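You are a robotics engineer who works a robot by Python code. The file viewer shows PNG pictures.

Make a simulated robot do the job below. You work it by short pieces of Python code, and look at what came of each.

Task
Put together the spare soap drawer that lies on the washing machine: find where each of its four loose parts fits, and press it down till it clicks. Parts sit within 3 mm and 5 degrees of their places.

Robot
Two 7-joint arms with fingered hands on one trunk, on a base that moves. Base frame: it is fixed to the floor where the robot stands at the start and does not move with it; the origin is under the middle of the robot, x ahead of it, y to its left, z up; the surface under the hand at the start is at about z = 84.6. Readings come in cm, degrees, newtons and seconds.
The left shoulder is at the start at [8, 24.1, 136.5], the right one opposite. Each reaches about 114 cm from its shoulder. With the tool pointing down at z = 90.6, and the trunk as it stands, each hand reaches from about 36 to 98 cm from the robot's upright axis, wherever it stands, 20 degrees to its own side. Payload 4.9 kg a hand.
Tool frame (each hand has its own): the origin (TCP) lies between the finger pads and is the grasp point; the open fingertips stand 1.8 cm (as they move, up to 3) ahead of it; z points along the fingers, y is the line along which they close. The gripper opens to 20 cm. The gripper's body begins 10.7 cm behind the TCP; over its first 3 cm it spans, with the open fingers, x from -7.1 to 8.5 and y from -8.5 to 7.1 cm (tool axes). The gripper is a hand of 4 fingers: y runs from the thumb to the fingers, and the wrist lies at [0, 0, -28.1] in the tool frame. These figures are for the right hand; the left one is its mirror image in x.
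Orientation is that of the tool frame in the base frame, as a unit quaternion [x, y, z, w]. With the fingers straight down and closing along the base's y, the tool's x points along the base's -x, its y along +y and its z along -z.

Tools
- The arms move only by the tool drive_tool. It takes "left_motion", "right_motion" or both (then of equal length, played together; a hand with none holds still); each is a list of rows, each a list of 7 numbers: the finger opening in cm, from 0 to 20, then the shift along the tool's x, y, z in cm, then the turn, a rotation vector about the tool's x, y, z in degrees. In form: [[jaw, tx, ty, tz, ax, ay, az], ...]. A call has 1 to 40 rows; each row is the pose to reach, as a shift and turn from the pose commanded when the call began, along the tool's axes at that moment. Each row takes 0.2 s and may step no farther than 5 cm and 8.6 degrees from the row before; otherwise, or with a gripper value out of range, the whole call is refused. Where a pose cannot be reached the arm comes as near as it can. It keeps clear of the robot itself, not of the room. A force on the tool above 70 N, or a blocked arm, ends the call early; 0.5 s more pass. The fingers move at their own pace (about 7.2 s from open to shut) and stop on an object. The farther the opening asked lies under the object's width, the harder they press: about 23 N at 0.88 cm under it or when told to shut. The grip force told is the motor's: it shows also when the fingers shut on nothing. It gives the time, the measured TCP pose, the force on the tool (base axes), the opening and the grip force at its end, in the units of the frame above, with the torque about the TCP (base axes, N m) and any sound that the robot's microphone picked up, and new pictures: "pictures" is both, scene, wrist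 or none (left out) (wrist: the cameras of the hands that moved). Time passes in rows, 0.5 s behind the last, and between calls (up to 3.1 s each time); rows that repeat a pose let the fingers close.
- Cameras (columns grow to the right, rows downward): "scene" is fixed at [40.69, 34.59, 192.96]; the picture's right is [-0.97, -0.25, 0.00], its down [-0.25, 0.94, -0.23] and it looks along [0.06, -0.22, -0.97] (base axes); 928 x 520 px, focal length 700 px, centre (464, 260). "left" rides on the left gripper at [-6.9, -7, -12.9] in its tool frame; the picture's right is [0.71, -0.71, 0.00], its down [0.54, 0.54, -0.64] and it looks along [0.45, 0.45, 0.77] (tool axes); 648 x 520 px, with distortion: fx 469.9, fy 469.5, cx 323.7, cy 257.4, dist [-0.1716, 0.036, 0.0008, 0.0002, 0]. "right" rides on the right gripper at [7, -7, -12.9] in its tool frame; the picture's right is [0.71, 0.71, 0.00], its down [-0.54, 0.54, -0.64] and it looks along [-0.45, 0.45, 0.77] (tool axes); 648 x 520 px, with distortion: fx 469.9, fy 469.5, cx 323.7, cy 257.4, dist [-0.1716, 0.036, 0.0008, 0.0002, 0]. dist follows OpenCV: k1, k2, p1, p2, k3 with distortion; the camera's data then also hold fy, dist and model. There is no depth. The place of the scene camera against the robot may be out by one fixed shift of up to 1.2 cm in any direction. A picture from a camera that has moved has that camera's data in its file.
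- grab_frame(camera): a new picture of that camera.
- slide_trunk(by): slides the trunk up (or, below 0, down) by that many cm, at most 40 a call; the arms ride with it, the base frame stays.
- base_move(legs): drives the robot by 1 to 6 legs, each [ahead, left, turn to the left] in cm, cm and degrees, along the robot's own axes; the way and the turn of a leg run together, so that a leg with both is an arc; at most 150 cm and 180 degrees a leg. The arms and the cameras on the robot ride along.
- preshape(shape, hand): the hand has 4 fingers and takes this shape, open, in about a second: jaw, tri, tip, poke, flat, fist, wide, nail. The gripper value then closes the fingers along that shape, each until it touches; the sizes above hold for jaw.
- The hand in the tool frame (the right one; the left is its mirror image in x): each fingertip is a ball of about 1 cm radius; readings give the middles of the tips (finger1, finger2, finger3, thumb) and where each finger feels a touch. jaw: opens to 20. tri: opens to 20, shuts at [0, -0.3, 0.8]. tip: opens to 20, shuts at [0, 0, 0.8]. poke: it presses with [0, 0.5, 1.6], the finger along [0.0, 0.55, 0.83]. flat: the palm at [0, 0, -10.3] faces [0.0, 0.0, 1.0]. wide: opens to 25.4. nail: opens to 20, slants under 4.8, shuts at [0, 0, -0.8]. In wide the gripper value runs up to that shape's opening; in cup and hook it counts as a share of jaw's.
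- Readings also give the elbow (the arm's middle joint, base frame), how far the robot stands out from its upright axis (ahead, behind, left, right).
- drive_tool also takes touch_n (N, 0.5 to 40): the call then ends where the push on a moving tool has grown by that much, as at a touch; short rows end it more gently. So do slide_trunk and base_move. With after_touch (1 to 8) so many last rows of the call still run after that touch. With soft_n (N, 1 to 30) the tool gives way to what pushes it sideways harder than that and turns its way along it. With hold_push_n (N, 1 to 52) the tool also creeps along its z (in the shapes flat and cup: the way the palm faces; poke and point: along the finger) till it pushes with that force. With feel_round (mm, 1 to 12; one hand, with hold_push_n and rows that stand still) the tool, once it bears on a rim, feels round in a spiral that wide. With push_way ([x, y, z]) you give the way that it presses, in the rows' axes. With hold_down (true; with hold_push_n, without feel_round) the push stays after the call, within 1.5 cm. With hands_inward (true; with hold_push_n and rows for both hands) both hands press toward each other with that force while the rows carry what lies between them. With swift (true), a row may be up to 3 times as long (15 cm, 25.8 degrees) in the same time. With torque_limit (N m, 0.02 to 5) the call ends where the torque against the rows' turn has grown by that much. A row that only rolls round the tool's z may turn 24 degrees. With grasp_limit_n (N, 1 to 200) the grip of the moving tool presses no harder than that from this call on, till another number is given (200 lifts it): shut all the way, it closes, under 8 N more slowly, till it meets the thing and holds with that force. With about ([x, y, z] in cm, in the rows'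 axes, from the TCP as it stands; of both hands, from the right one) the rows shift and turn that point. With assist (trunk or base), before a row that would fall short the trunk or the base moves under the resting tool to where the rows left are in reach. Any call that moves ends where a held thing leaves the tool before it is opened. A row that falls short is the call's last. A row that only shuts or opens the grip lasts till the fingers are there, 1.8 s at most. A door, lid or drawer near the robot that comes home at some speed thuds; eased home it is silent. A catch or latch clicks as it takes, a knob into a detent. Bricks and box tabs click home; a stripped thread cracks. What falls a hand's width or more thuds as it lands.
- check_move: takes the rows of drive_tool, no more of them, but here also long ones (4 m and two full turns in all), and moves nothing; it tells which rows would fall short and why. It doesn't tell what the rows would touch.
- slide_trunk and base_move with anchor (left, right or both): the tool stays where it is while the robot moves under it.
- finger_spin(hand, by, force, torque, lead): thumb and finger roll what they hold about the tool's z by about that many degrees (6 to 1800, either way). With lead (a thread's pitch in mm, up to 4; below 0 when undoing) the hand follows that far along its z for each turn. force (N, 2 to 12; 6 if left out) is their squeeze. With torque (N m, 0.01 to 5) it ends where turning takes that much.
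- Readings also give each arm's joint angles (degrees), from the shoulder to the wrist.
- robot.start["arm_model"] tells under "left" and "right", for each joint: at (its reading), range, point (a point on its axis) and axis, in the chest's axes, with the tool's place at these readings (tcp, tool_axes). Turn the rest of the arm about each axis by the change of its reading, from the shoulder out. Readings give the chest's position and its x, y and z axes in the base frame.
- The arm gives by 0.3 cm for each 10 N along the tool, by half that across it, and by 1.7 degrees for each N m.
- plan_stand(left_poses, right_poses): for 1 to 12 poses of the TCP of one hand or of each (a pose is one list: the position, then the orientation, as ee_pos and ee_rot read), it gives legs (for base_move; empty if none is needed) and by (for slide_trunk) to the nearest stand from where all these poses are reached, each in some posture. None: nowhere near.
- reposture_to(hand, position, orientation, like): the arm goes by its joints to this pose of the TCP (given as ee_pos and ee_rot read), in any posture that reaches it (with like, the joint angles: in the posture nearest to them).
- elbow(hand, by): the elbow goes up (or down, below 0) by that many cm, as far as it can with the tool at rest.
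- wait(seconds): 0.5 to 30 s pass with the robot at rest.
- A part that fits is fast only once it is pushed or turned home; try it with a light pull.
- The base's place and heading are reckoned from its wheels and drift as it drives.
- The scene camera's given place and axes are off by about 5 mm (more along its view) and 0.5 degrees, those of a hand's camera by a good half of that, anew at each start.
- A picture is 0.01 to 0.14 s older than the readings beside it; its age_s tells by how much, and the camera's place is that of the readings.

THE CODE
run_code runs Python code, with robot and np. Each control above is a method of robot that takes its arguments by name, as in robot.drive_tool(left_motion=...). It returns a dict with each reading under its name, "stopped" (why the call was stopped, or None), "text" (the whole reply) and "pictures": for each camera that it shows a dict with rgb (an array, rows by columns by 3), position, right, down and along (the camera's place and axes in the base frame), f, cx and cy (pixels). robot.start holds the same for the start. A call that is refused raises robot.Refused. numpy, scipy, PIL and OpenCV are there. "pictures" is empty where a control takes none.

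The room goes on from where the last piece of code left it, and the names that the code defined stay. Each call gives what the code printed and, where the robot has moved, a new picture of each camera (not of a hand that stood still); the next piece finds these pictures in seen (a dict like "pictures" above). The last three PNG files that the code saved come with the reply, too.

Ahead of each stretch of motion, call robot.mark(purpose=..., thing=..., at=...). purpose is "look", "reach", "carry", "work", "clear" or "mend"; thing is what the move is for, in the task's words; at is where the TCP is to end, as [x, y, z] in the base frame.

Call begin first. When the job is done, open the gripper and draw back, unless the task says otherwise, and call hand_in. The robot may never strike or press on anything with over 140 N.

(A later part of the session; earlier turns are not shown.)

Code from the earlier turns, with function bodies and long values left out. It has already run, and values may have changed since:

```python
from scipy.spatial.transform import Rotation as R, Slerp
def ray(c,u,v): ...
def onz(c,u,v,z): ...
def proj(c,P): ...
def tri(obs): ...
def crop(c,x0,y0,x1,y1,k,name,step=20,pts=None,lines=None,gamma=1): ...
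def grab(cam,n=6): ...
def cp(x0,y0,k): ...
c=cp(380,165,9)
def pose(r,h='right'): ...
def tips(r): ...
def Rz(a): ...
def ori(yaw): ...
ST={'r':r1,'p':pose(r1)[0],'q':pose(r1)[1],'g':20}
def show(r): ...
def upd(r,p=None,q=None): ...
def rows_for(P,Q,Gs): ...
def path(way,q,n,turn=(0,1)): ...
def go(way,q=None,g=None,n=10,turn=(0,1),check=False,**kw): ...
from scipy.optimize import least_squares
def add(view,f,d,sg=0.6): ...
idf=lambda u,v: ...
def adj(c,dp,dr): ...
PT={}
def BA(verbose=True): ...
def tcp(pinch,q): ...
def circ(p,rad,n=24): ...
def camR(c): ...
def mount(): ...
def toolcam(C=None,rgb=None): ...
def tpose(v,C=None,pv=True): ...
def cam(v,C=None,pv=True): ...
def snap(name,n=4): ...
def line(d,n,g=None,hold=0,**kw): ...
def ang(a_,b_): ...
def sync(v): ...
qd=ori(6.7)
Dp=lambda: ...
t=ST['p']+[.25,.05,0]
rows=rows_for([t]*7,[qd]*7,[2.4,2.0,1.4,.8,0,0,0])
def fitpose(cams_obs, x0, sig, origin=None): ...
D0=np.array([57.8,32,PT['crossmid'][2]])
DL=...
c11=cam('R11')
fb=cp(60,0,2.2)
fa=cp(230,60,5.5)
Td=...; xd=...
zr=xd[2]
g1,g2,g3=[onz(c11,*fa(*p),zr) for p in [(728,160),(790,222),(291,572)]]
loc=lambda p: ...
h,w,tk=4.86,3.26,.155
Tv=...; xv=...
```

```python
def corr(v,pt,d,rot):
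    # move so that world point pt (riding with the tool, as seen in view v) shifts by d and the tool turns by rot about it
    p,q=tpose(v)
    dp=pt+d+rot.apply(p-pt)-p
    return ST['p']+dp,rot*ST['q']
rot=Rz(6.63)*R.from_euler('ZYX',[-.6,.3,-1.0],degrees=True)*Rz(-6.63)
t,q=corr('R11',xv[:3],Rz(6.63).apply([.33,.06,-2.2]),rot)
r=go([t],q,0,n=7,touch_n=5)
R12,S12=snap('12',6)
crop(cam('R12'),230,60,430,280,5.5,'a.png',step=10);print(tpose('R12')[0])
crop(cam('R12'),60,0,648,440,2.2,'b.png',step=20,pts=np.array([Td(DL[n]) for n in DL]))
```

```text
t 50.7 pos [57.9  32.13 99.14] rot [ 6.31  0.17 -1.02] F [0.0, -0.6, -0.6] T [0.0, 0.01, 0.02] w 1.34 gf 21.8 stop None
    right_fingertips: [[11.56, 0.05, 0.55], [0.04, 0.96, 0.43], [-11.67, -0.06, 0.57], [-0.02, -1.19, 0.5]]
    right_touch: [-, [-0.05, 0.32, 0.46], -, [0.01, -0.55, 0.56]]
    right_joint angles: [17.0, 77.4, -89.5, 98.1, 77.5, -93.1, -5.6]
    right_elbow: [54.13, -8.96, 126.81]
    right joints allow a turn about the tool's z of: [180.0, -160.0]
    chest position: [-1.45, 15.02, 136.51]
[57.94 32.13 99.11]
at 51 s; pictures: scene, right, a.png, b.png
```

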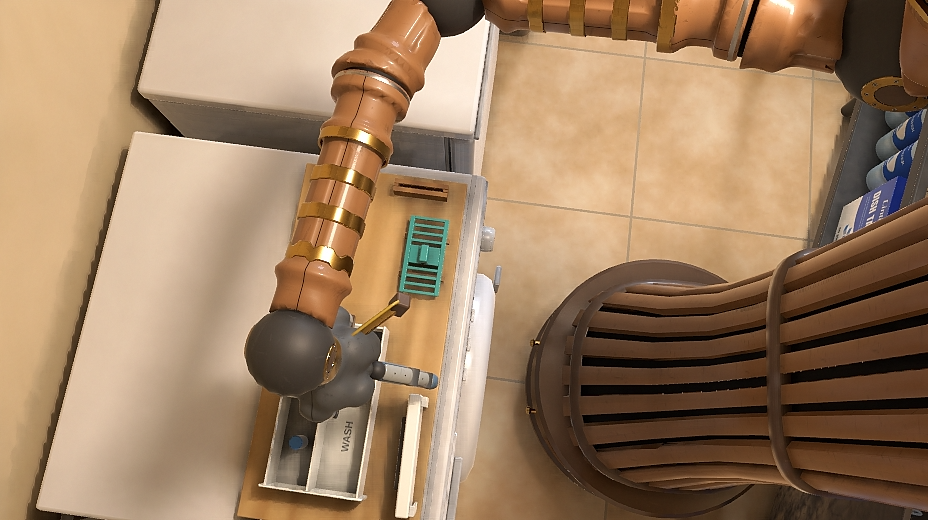

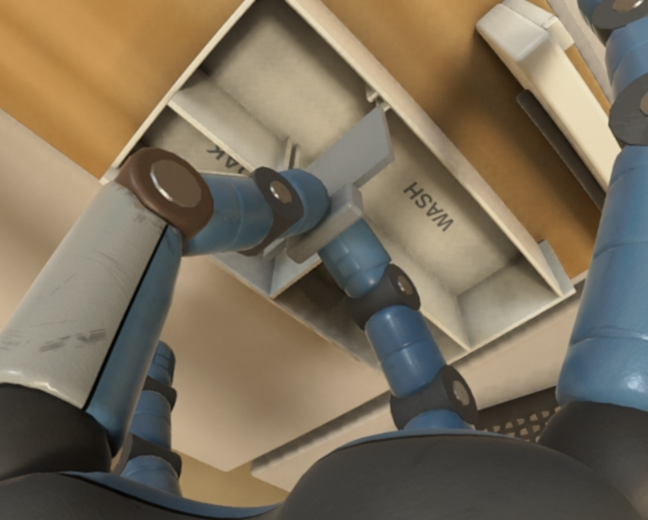

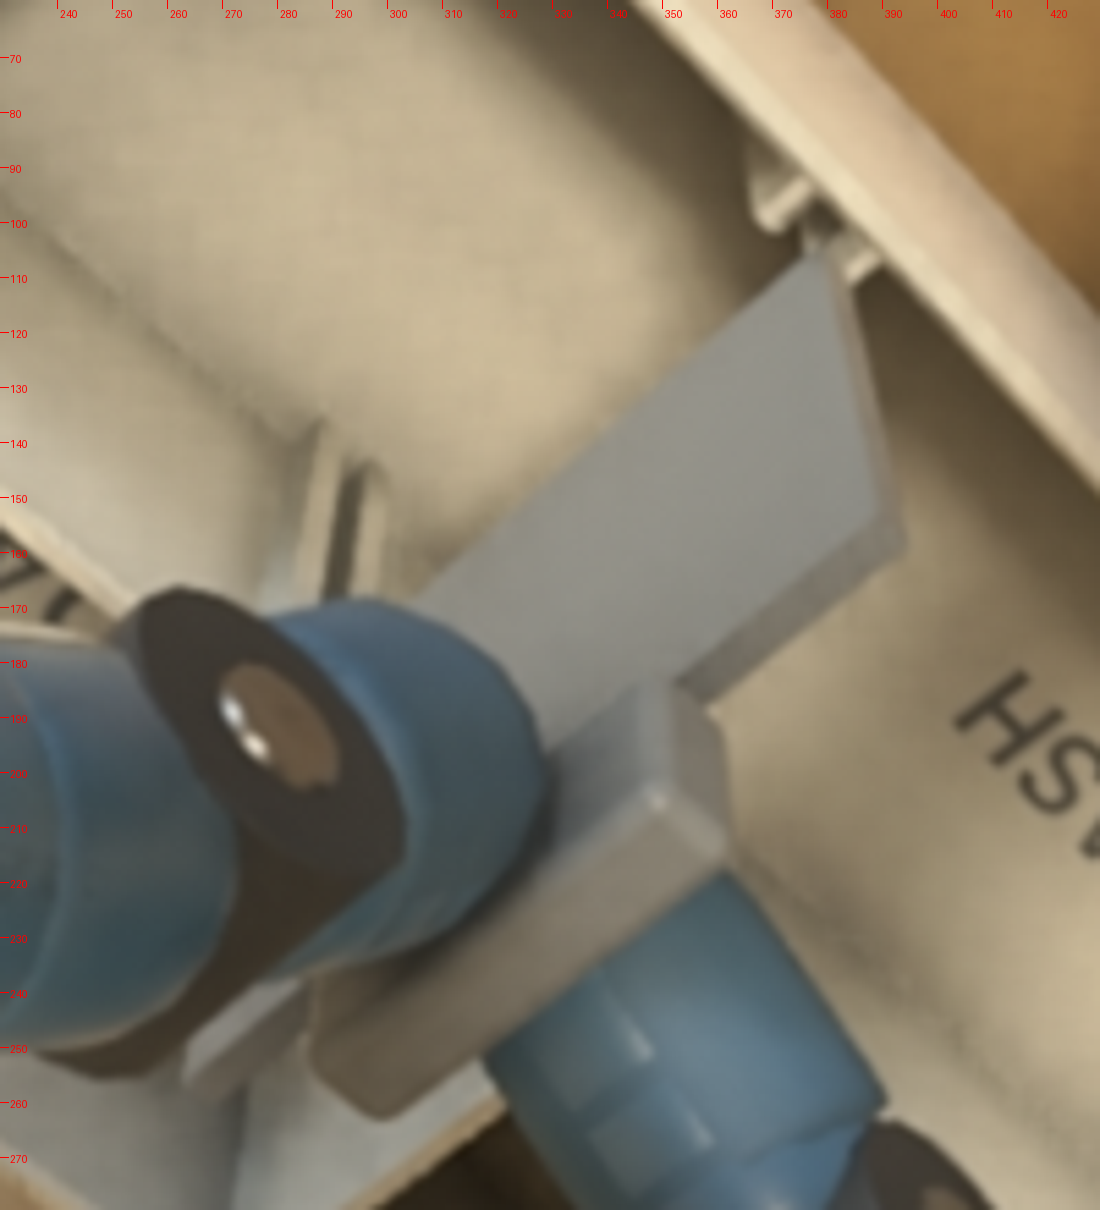

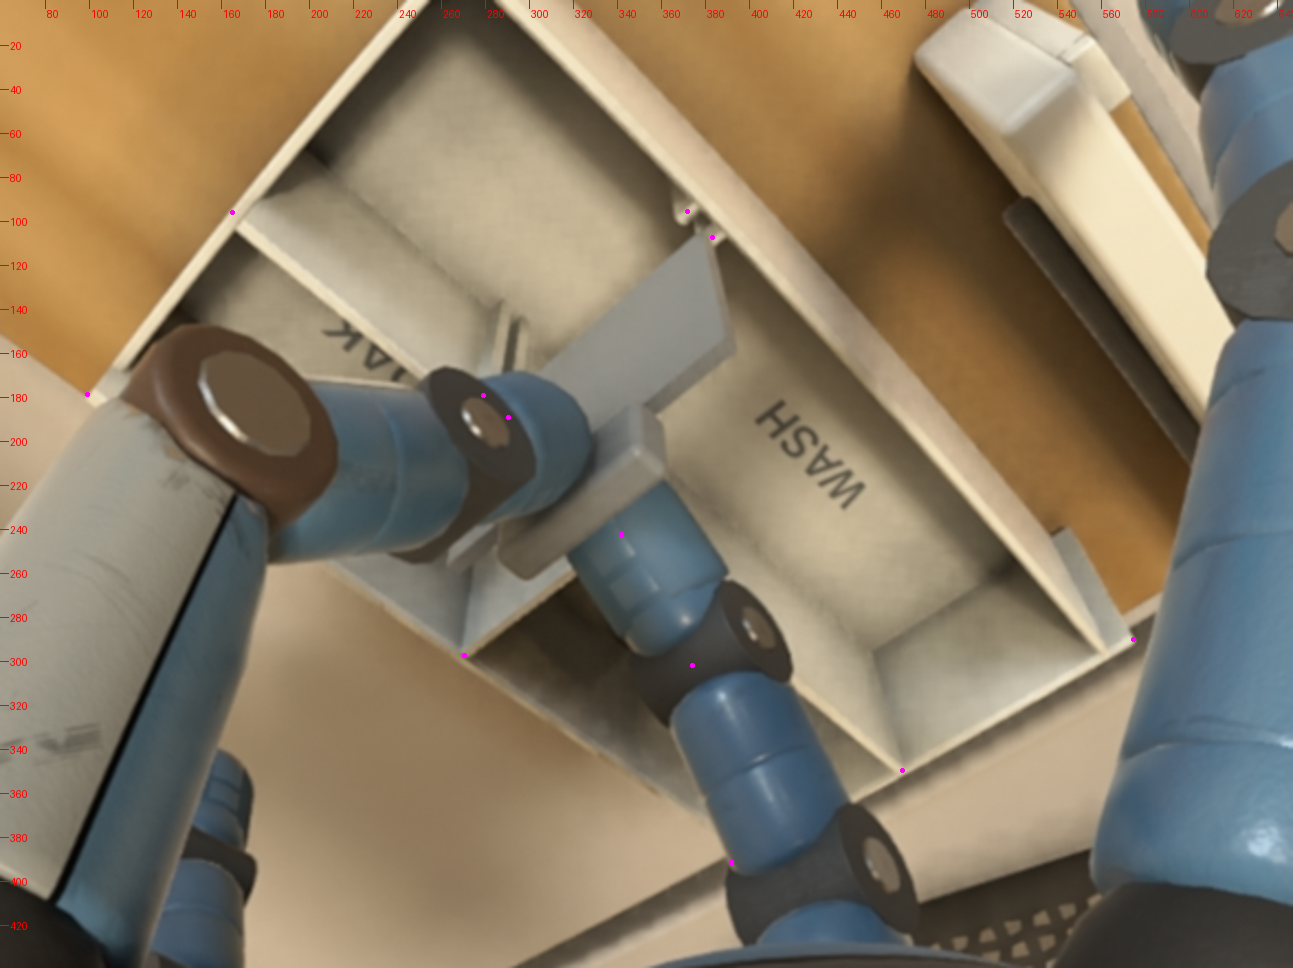

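```python
c12=cam('R12')
xd2,Td2=fitpose([(c12,DL[n],fb(*p)) for n,p in {'backfar':(86,398),'crossfar':(465,658),'flnear':(1137,642),'midfront':(904,773)}.items()],xd,[1,1,.1,2,.1,.1])
loc=lambda p:Rz(-xd2[3]).apply(p-xd2[:3]);zr=xd2[2]
for dz in(0,-.2):print('ribs',[loc(onz(c12,*fa(*p),zr+dz)) for p in [(786,201),(853,270)]])
print('near inner',[loc(onz(c12,*fa(*p),zr)) for p in [(634,0),(1098,490)]],'far outer',[loc(onz(c12,*fa(*p),zr)) for p in [(0,527),(118,618)]])
p11,q11=tpose('R11');p12,q12=tpose('R12')
mv=lambda P:p12+(q12*q11.inv()).apply(P-p11)
print('bottom ends',loc(mv(Tv([-w,0,0]))),loc(mv(Tv([w,0,0]))),'top',loc(mv(Tv([0,0,h]))))
print('corners',[loc(onz(c12,*fa(*p),mv(Tv([-w,0,0]))[2])) for p in [(818,243),(842,268),(408,596)]])
```

```text
pose [57.76 32.09 92.57  6.75 -0.01  0.02] sd [0.04 0.03 0.04 0.14 0.1  0.1 ] res [ 0.2 -0.   0.   0.1 -0.3 -0.2  0.1 -0.1]
ribs [array([-3.04, -0.35,  0.  ]), array([-3.04,  0.44,  0.  ])]
ribs [array([-3.  , -0.29, -0.2 ]), array([-3.  ,  0.51, -0.2 ])]
near inner [array([-3.27, -2.33,  0.  ]), array([-3.27,  3.33,  0.  ])] far outer [array([ 3.6, -2.9,  0. ]), array([ 3.56, -1.61,  0.  ])]
bottom ends [-3.05  0.12  0.3 ] [3.47 0.08 0.35] top [0.17 0.05 5.19]
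corners [array([-3.05, -0.02,  0.3 ]), array([-3.05,  0.26,  0.3 ]), array([ 1.48, -0.09,  0.3 ])]
at 51 s; pictures: none, as the robot has not moved
```

```python
p0=ST['p'].copy();q=ST['q'];d=Rz(6.7).apply([-.19,-.01,0])
P=[p0+d+[0,0,-dz] for dz in np.r_[0.03,0.1,0.2,.32,.45,.6,.75,.95,1.2,np.arange(1.55,5.0,.35),5.0,5.2,5.35]]
r=upd(robot.drive_tool(right_motion=rows_for(P,[q]*len(P),[0]*len(P)),touch_n=4),P[-1],q)
R13,S13=snap('13',3)
crop(cam('R13'),230,60,430,280,5.5,'a.png',step=10);print(tpose('R13')[0])
```

```text
t 55.6 pos [57.69 32.15 93.92] rot [ 6.31  0.17 -1.02] F [-0.3, 0.7, 0.0] T [0.01, -0.01, 0.04] w 1.3 gf 21.7 stop None
    right_fingertips: [[11.56, 0.05, 0.55], [0.04, 0.96, 0.43], [-11.67, -0.06, 0.57], [-0.02, -1.19, 0.5]]
    right_touch: [-, [0.04, 0.26, 0.47], -, [0.03, -0.55, 0.57]]
    right_joint angles: [17.0, 74.2, -92.9, 96.6, 73.8, -89.9, -6.3]
    right_elbow: [53.31, -9.17, 124.21]
    right joints allow a turn about the tool's z of: [190.0, -160.0]
    chest position: [-1.39, 14.93, 136.6]
[57.7  32.12 93.9 ]
at 56 s; pictures: scene, right, a.png
```

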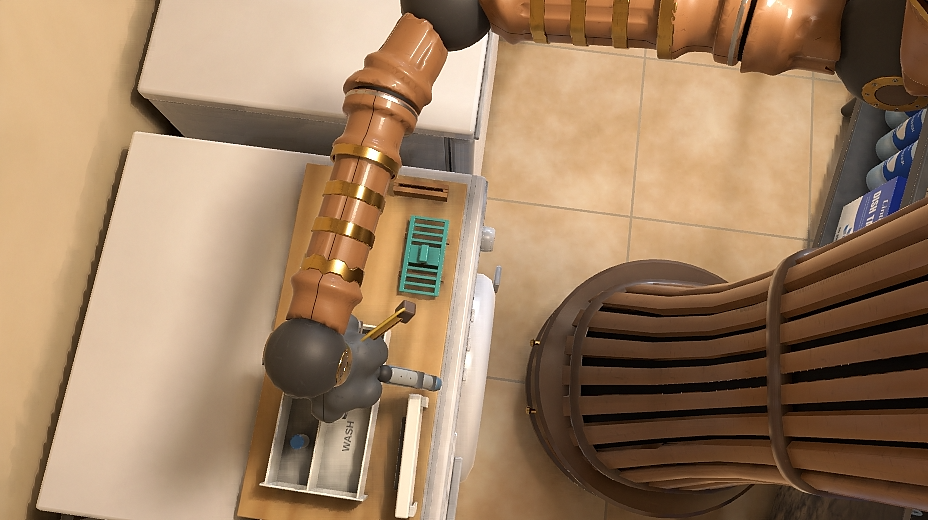

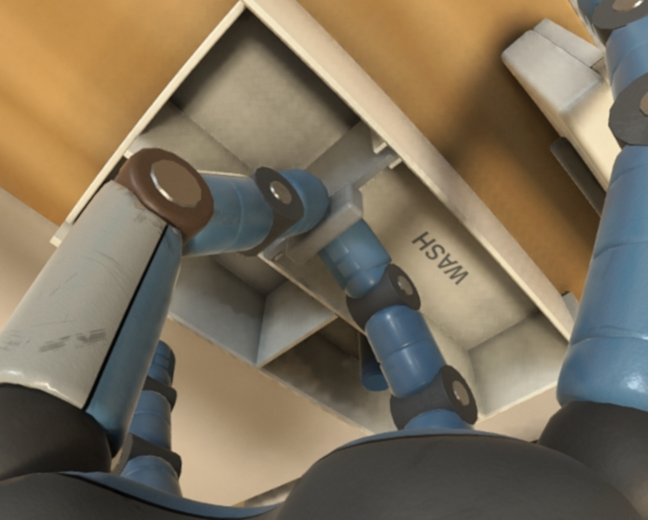

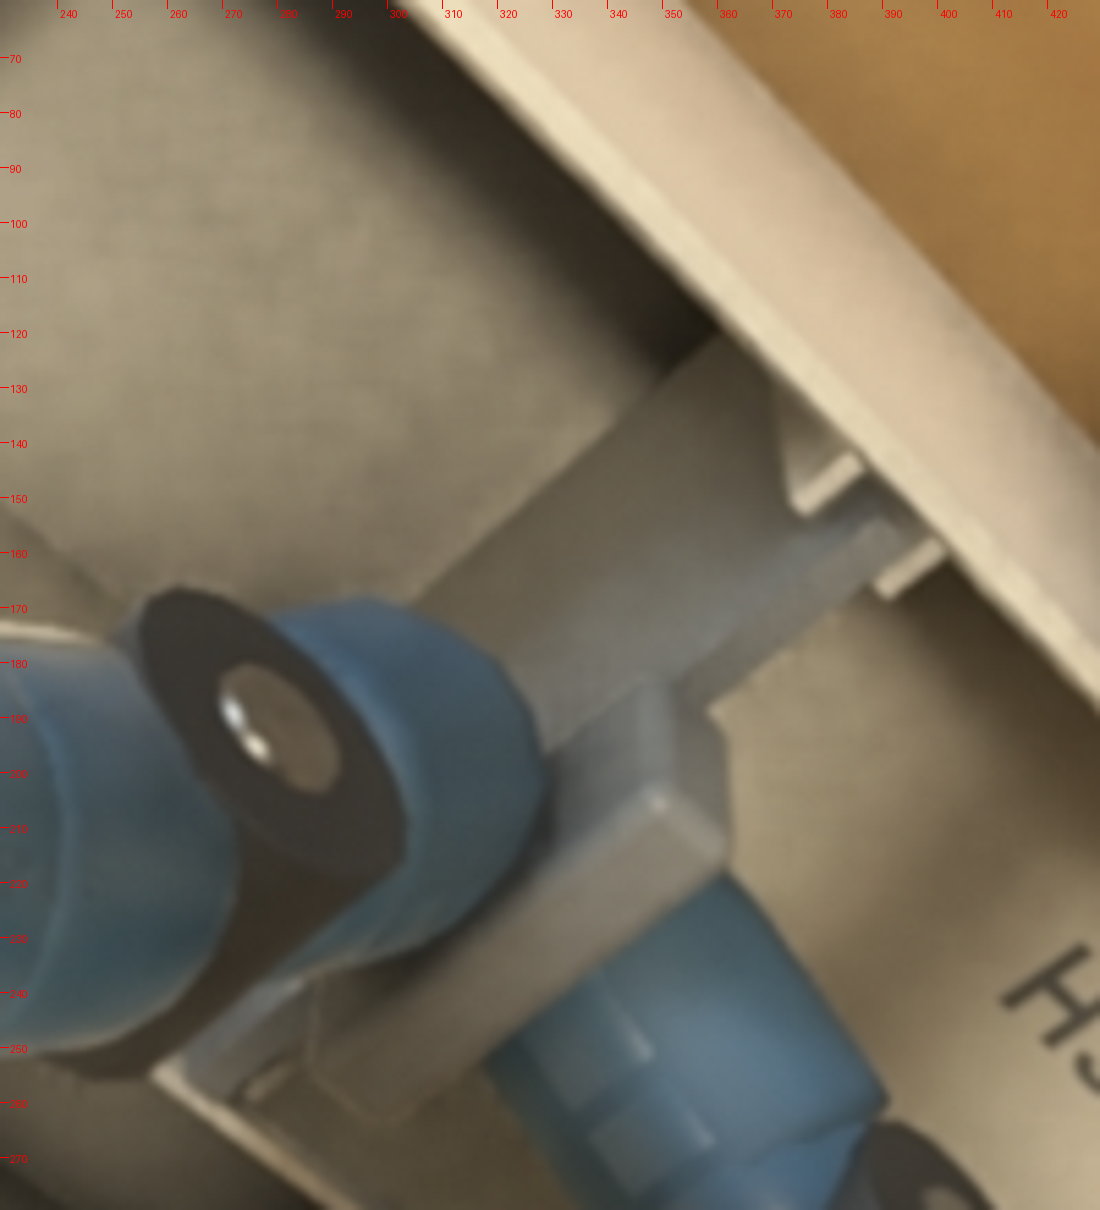

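```python
robot.mark(purpose="work",thing="grey divider",at=[57.7,32.1,93.4])
r=line([0,0,-1.15],9,hold=2,touch_n=24)
```

```text
t 58.0 pos [57.74 32.12 93.45] rot [ 6.19  0.05 -0.91] F [-2.8, -1.0, 21.9] T [-0.06, 0.01, -0.03] w 1.4 gf 22.3 stop None
    right_mean force: [-1.59, -1.17, 21.46]
    right_fingertips: [[11.56, 0.05, 0.55], [-0.01, 0.88, 0.4], [-11.67, -0.06, 0.57], [-0.08, -1.02, 0.55]]
    right_touch: [-, [0.02, 0.3, 0.47], -, [0.01, -0.56, 0.41]]
    right_joint angles: [16.9, 73.7, -93.1, 96.0, 73.3, -89.6, -6.7]
    right_elbow: [53.02, -8.94, 124.16]
    right joints allow a turn about the tool's z of: [190.0, -160.0]
    chest position: [-1.55, 14.92, 136.45]
    heard: snap
at 58 s; pictures: scene, right
```

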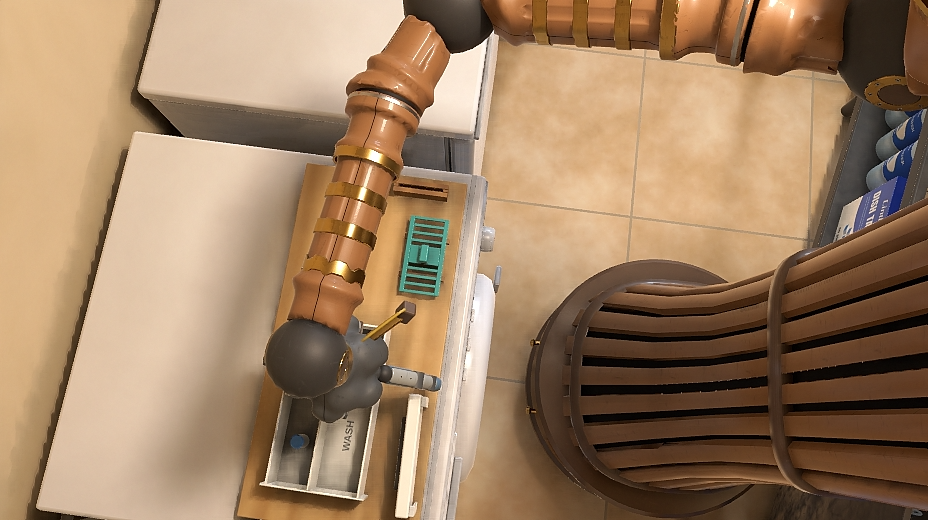

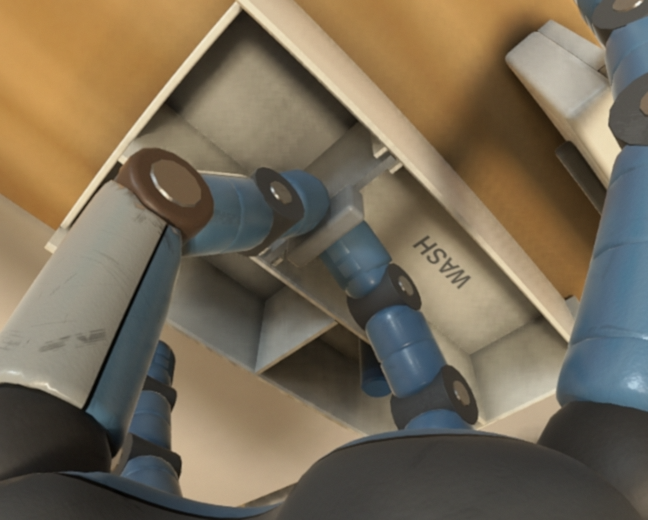

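```python
r=line([0,0,1.05],4,hold=3)
```

```text
t 59.5 pos [57.69 32.14 93.52] rot [ 6.31  0.18 -1.25] F [-0.3, 0.5, 0.5] T [-0.05, 0.05, 0.02] w 1.32 gf 21.2 stop None
    right_mean force: [-0.76, 0.11, 0.99]
    right_fingertips: [[11.56, 0.05, 0.55], [-0.01, 0.99, 0.55], [-11.67, -0.06, 0.57], [-0.06, -1.12, 0.46]]
    right_touch: [-, [0.03, 0.22, 0.42], -, [-0.04, -0.52, 0.59]]
    right_joint angles: [17.0, 73.8, -92.9, 96.4, 73.4, -90.0, -6.5]
    right_elbow: [53.13, -8.94, 123.78]
    right joints allow a turn about the tool's z of: [190.0, -160.0]
    chest position: [-1.51, 15.06, 136.49]
at 60 s; pictures: scene
```

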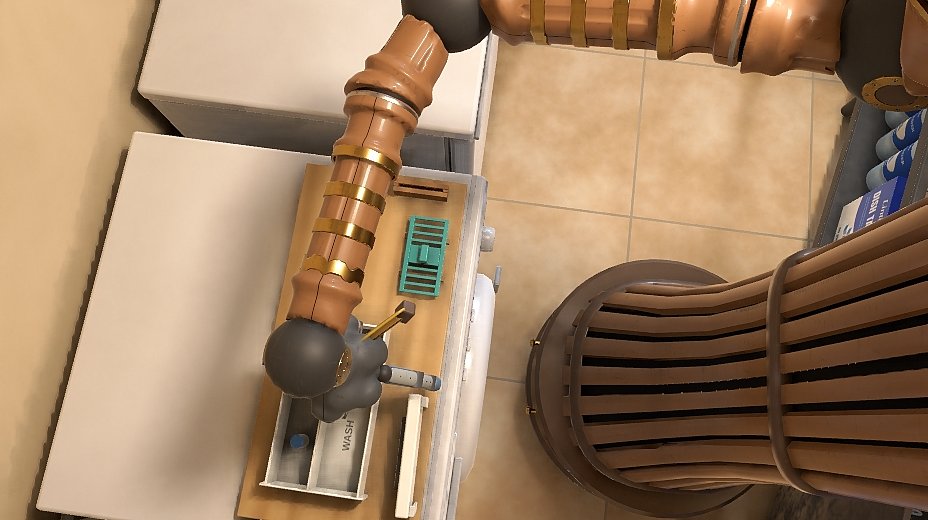

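```python
r=line([0,0,.22],1,hold=3)
# grate tab from earlier views
f8=cp(340,90,5)
for n,p8,ps in [('back near',(657,574),(437,717)),('back far',(580,625),(376,712)),('front near',(775,695),(420,868)),('front far',(697,750),(356,862))]:
    print(n,tri([(cam('R8'),*f8(*p8)),(cam('S'),*c(*ps))]))
crop(cam('R10'),370,140,590,360,5.5,'a.png',step=10)
crop(cam('R5'),510,20,620,140,8,'b.png',step=10,gamma=.7)
```

```text
t 60.4 pos [57.49 32.03 93.73] rot [ 6.31  0.18 -1.25] F [-0.3, 0.3, -2.0] T [-0.04, 0.01, 0.01] w 1.31 gf 21.9 stop None
    right_mean force: [0.25, 0.19, -1.96]
    right_fingertips: [[11.56, 0.05, 0.55], [-0.01, 0.99, 0.55], [-11.67, -0.06, 0.57], [-0.08, -1.17, 0.61]]
    right_touch: [-, [0.02, 0.26, 0.52], -, [0.08, -0.44, 0.5]]
    right_joint angles: [17.1, 73.8, -92.8, 96.6, 73.4, -90.1, -6.4]
    right_elbow: [53.35, -8.82, 123.86]
    right joints allow a turn about the tool's z of: [190.0, -160.0]
    chest position: [-1.49, 15.05, 136.49]
back near (array([52.55, 10.92, 90.18]), [0.04, 0.04])
back far (array([53.59, 11.07, 90.09]), [0.03, 0.03])
front near (array([52.19, 13.45, 90.  ]), [0.02, 0.02])
front far (array([53.27, 13.62, 90.01]), [0.01, 0.01])
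at 60 s; pictures: scene, a.png, b.png
```

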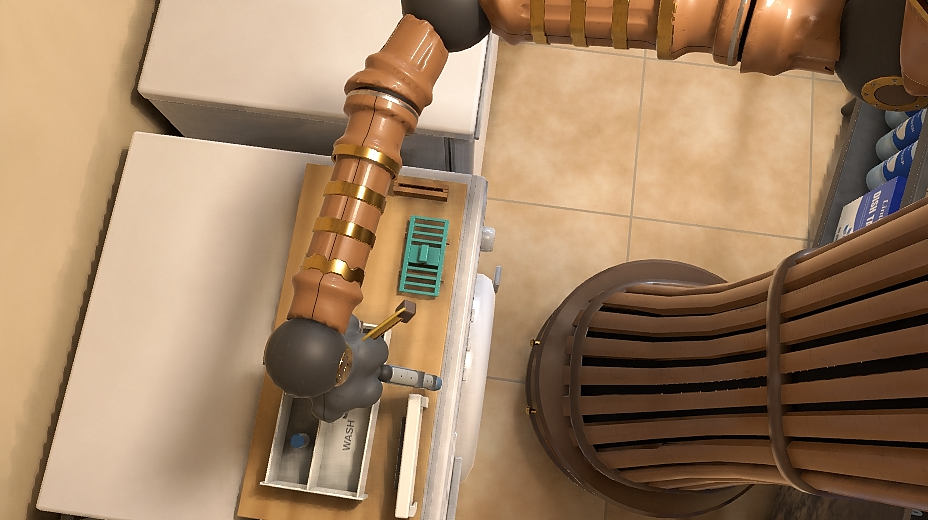

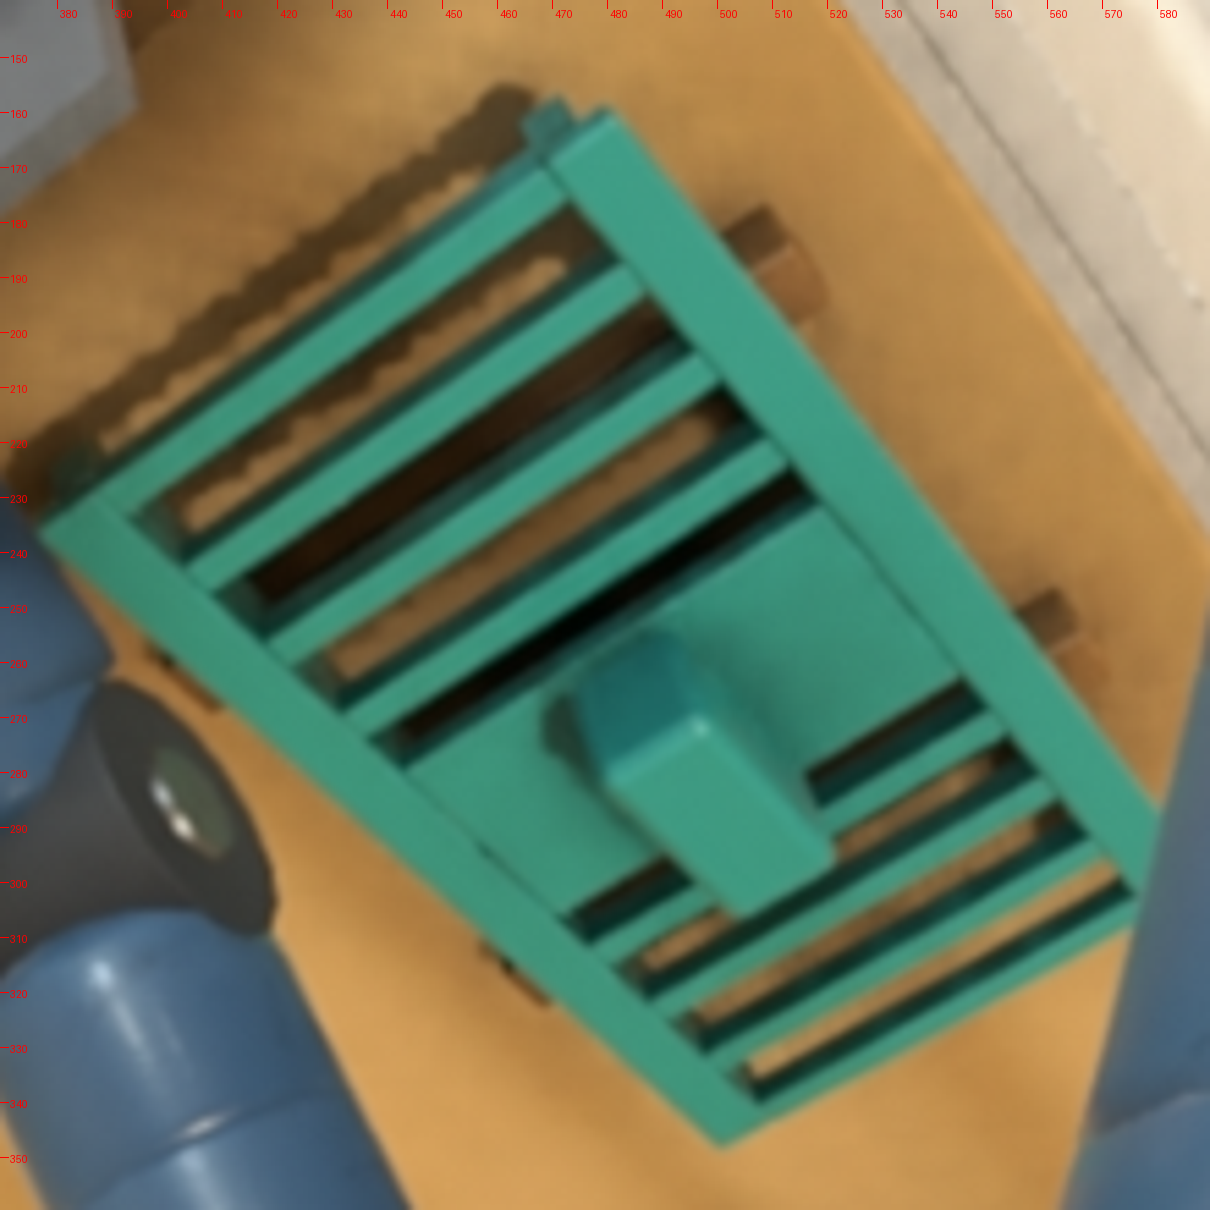

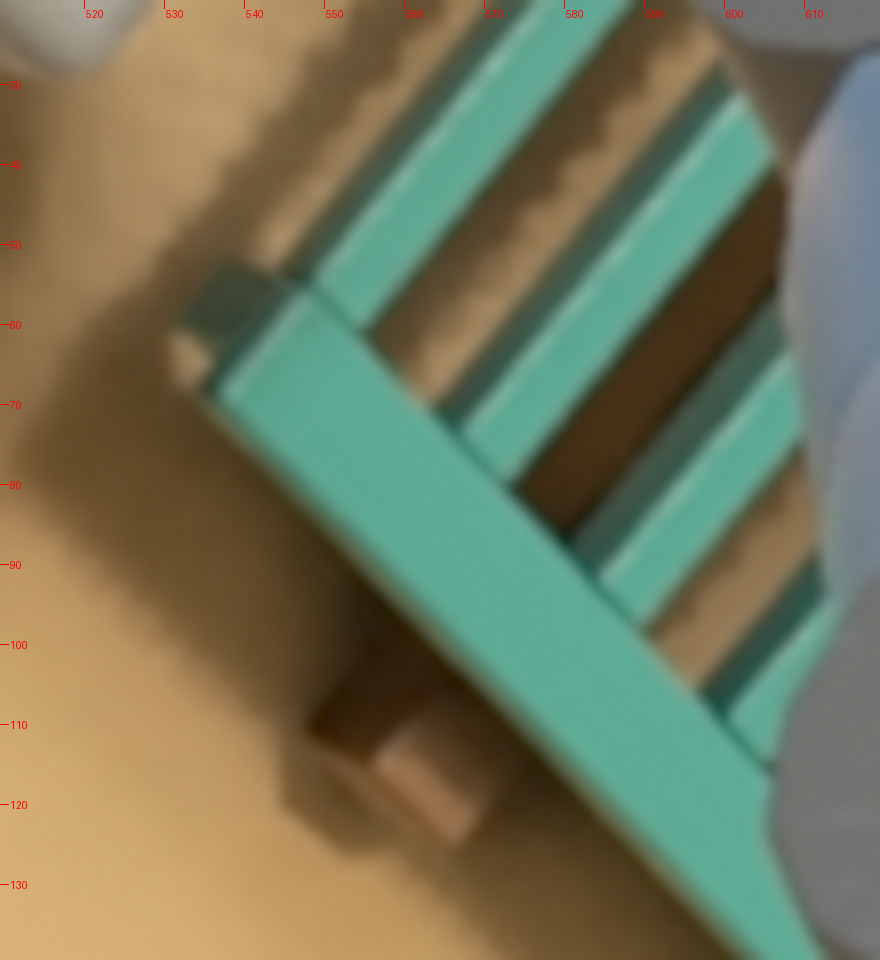

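```python
robot.mark(purpose="clear",thing="grey divider",at=[57.6,32.1,99])
r=line([0,0,-.1],1,g=2.6,hold=3)
ST['p'],ST['q']=pose(r)
robot.mark(purpose="reach",thing="green grate cover",at=[52.9,12.3,90.45])
qg=ori(7.0)
r=go([ST['p']+[0,0,3],ST['p']+[0,0,6],[53.5,15,99],[52.9,12.33,94.5]],qg,4.2,n=18,turn=(.3,.9))
R14,S14=snap('14')
Gp=lambda:[[PT[n] for n in ['g1','g2','g3','g4','g1']]]
crop(cam('R14'),200,40,480,300,4.5,'a.png',step=10,lines=Gp());print(tpose('R14')[0])
crop(S14,245,305,445,520,5,'b.png')
```

```text
t 61.7 pos [57.52 32.07 93.74] rot [ 6.31  0.17 -1.02] F [0.9, -0.5, 0.3] T [-0.01, 0.01, 0.0] w 2.58 gf 0.0 stop None
    right_mean force: [-0.24, 0.13, -0.3]
    right_fingertips: [[13.82, 0.03, -0.75], [-0.08, 2.05, 0.69], [-14.03, -0.03, -0.84], [0.07, -2.25, 0.79]]
    right_joint angles: [17.1, 73.8, -92.8, 96.5, 73.4, -90.1, -6.5]
    right_elbow: [53.23, -8.9, 123.72]
    right joints allow a turn about the tool's z of: [190.0, -160.0]
    chest position: [-1.5, 15.05, 136.5]
t 65.8 pos [53.18 12.4  94.54] rot [7.11 0.11 0.12] F [1.1, -0.1, -0.1] T [-0.02, 0.02, 0.02] w 4.29 gf 0.1 stop None
    right_fingertips: [[14.54, 0.08, -1.34], [-0.02, 3.12, 0.81], [-14.65, 0.03, -1.23], [0.06, -3.06, 0.76]]
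    right_joint angles: [45.0, 74.0, -99.1, 122.1, 71.6, -90.9, -9.0]
    right_elbow: [47.66, -28.9, 123.39]
    right joints allow a turn about the tool's z of: [190.0, -160.0]
    chest position: [-1.38, 14.89, 136.42]
[53.16 12.41 94.53]
at 66 s; pictures: scene, right, a.png, b.png
```

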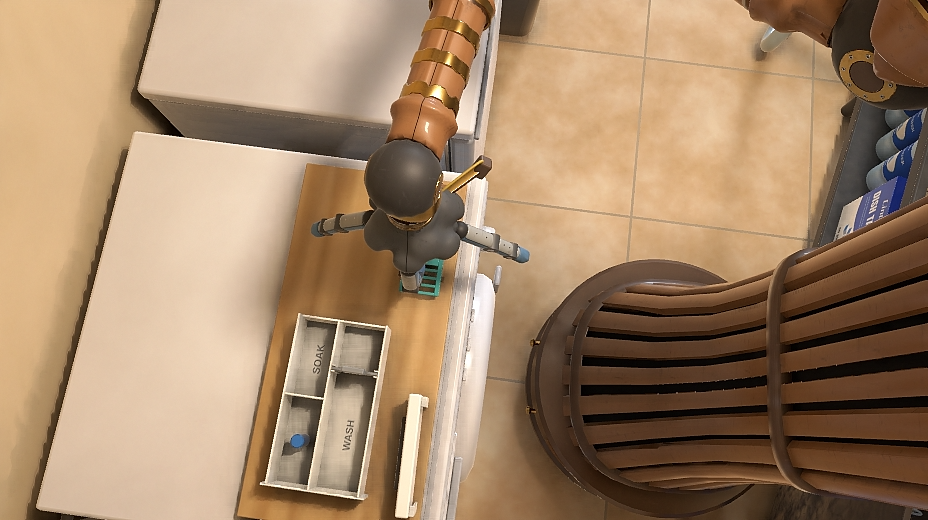

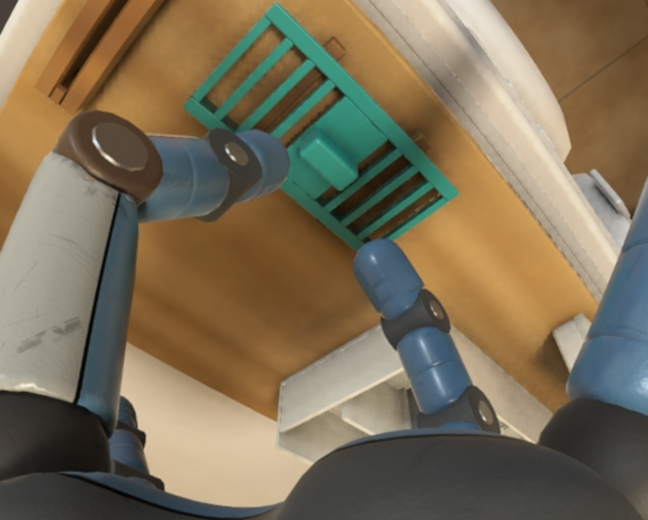

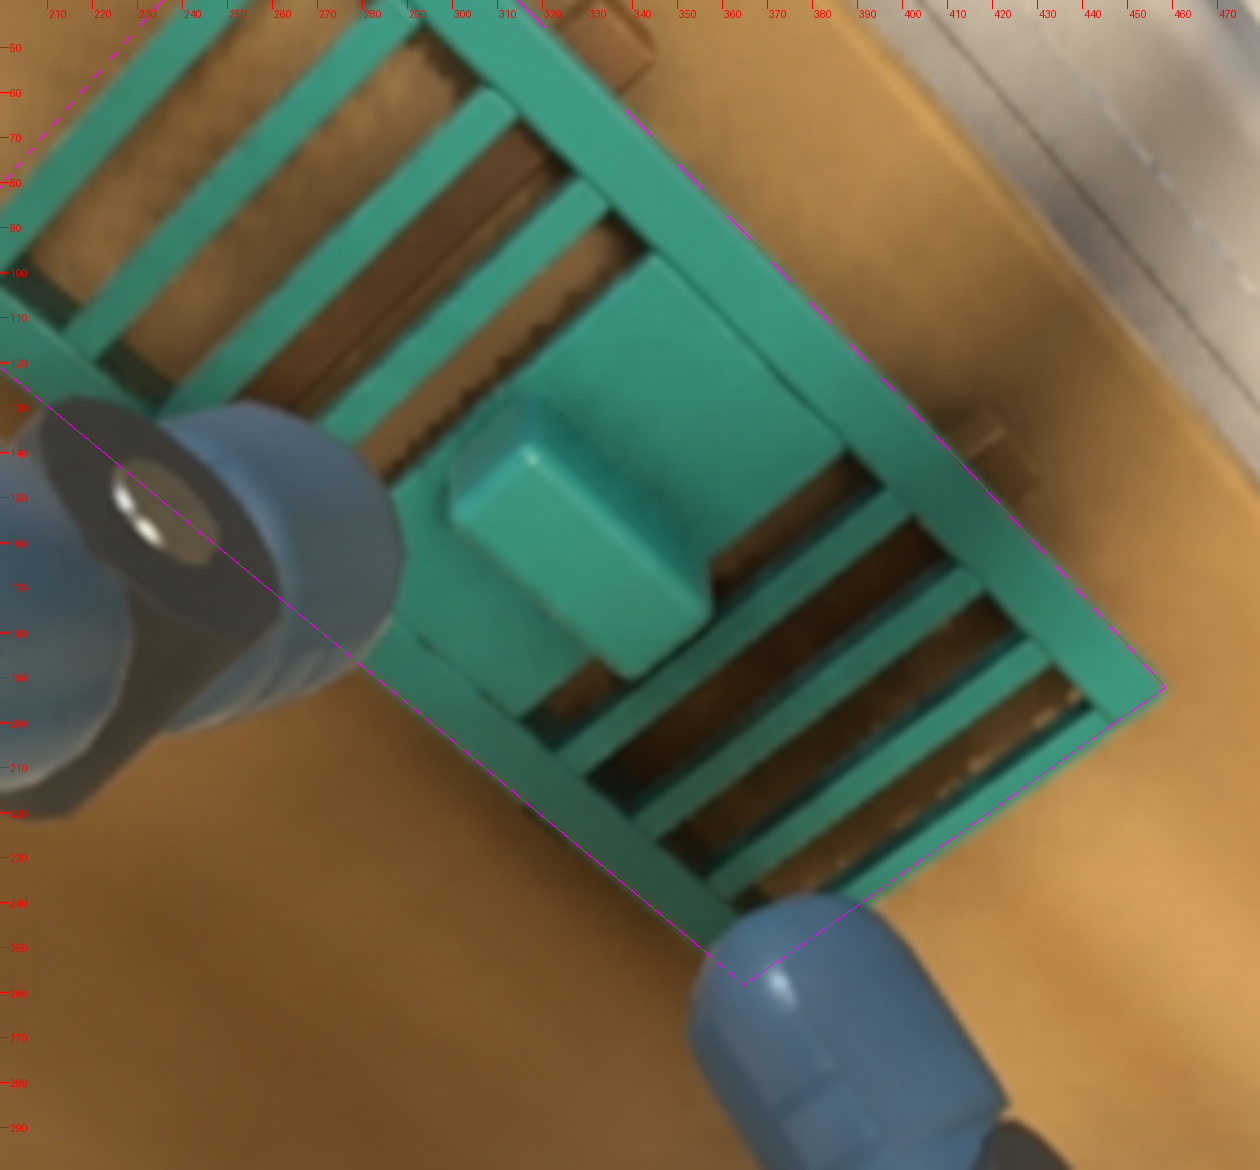

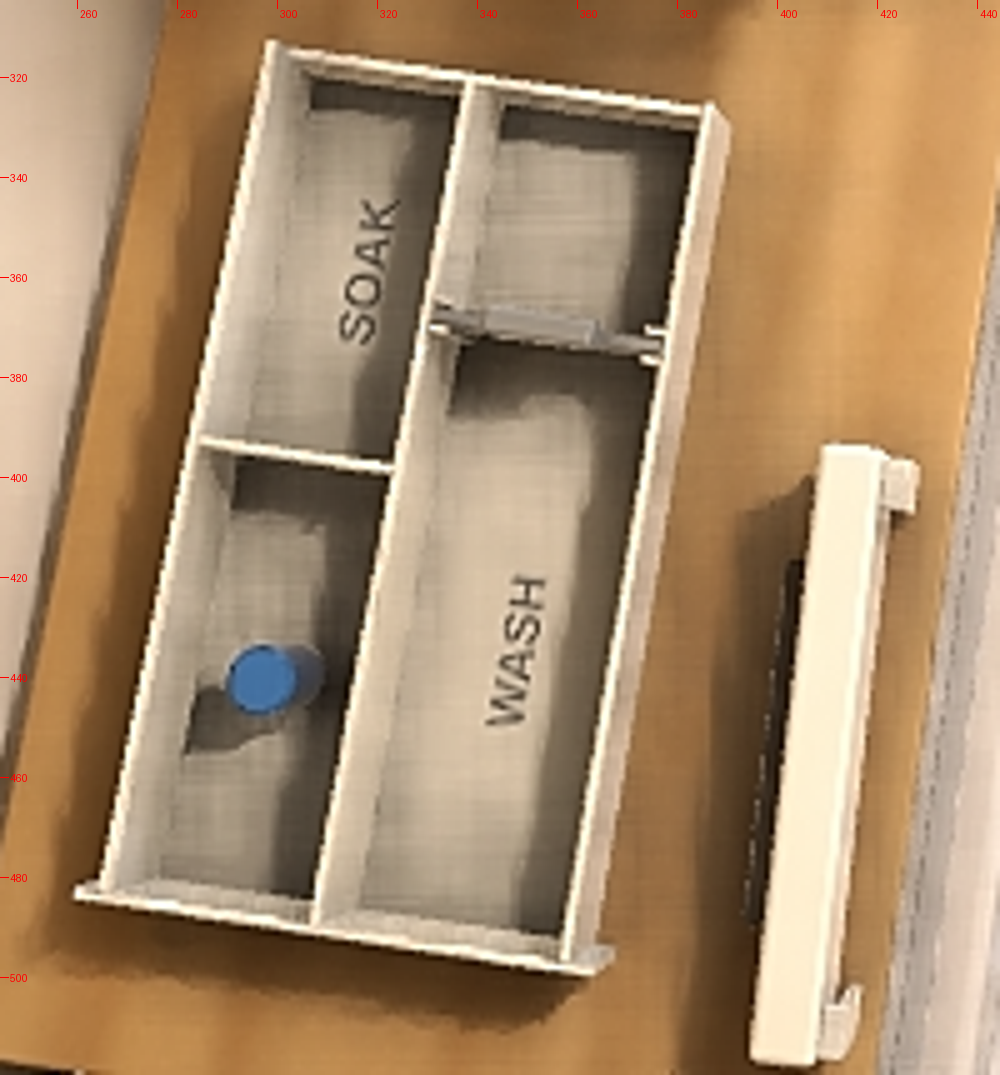

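```python
add('R14',idf,{'g1':(183.3,107),'g2':(275.5,2.5)},1)
add('R14',cp(200,40,4.5),{'g3':(1168,690)},.8)
add('R10',cp(370,140,5.5),{'g1':(38,537),'g2':(613,111),'g4':(722,1150)},.8)
BA(False)
gc=np.mean([PT[n] for n in ['g1','g2','g3','g4']],0);p,q=tpose('R14')
f14=cp(200,40,4.5)
tb=np.array([onz(cam('R14'),*f14(*x),gc[2]+1.45) for x in [(533,447),(445,520),(630,686),(717,610)]])
print(gc,p,tb,tb.mean(0))
d=np.array([gc[0],gc[1]+.05,gc[2]+1.82])-p;print(d)
r=go([ST['p']+d*[1,1,.4],ST['p']+d],qg,4.2,n=9,touch_n=3.5)
R15,S15=snap('15')
crop(cam('R15'),200,60,480,320,4.5,'a.png',step=10,lines=Gp()+[list(tb)+[tb[0]]]);print(tpose('R15')[0])
```

```text
cost 37.15380663197398 356 195
s [ 0.41 -0.06 -0.69  0.18  0.17 -0.07] [0.27 0.29 0.22 0.17 0.17 0.09] 
h [ 0.03  0.03 -0.13  0.34 -0.3  -0.52] [0.07 0.07 0.08 0.13 0.13 0.12]
R0 [-0.25  0.29 -0.01 -0.02  0.02 -0.03]
R1 [-0.01  0.04 -0.03  0.02  0.02  0.06]
R10 [-0.01  0.01 -0.    0.    0.01 -0.  ]
R14 [-0.01 -0.09  0.02 -0.01  0.   -0.01]
R1b [ 0.02 -0.03  0.02  0.01 -0.02 -0.01]
R2 [ 0.   -0.01 -0.04 -0.04 -0.02  0.  ]
R3 [-0.06  0.01  0.01  0.01  0.   -0.  ]
R4 [ 0.05  0.03  0.03  0.02 -0.01 -0.02]
R6 [ 0.04 -0.01 -0.01 -0.01 -0.03  0.01]
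R8 [-0.04  0.   -0.01 -0.01  0.01  0.01]
R9 [ 0.04 -0.01  0.02  0.   -0.01  0.  ]
[52.91 12.34 88.6 ] [53.15 12.32 94.55] [[52.49 11.06 90.05]
 [53.59 11.15 90.05]
 [53.3  13.64 90.05]
 [52.14 13.45 90.05]] [52.88 12.33 90.05]
[-0.24  0.08 -4.13]
t 68.4 pos [52.83 12.27 90.74] rot [7.11 0.11 0.01] F [0.2, 0.3, 0.9] T [-0.04, 0.0, 0.01] w 4.28 gf 0.1 stop stopped in row 9 (right hand): the force on the tool changed by as much as was asked; the commanded pose now lies on the row's line, as far along as the tool got
    right_fingertips: [[14.54, 0.08, -1.34], [-0.02, 3.12, 0.81], [-14.65, 0.03, -1.23], [0.06, -3.06, 0.76]]
    right_touch: [-, -, -, [-0.19, -3.19, 1.91]]
    right_joint angles: [45.4, 71.4, -102.6, 120.5, 67.6, -88.9, -9.8]
    right_elbow: [47.03, -28.81, 121.28]
    right joints allow a turn about the tool's z of: [200.0, -170.0]
    chest position: [-1.39, 14.88, 136.43]
    stopped in row 9 (right hand): the force on the tool changed by as much as was asked; the commanded pose now lies on the row's line, as far along as the tool got
[52.83 12.27 90.71]
at 68 s; pictures: scene, right, a.png
```

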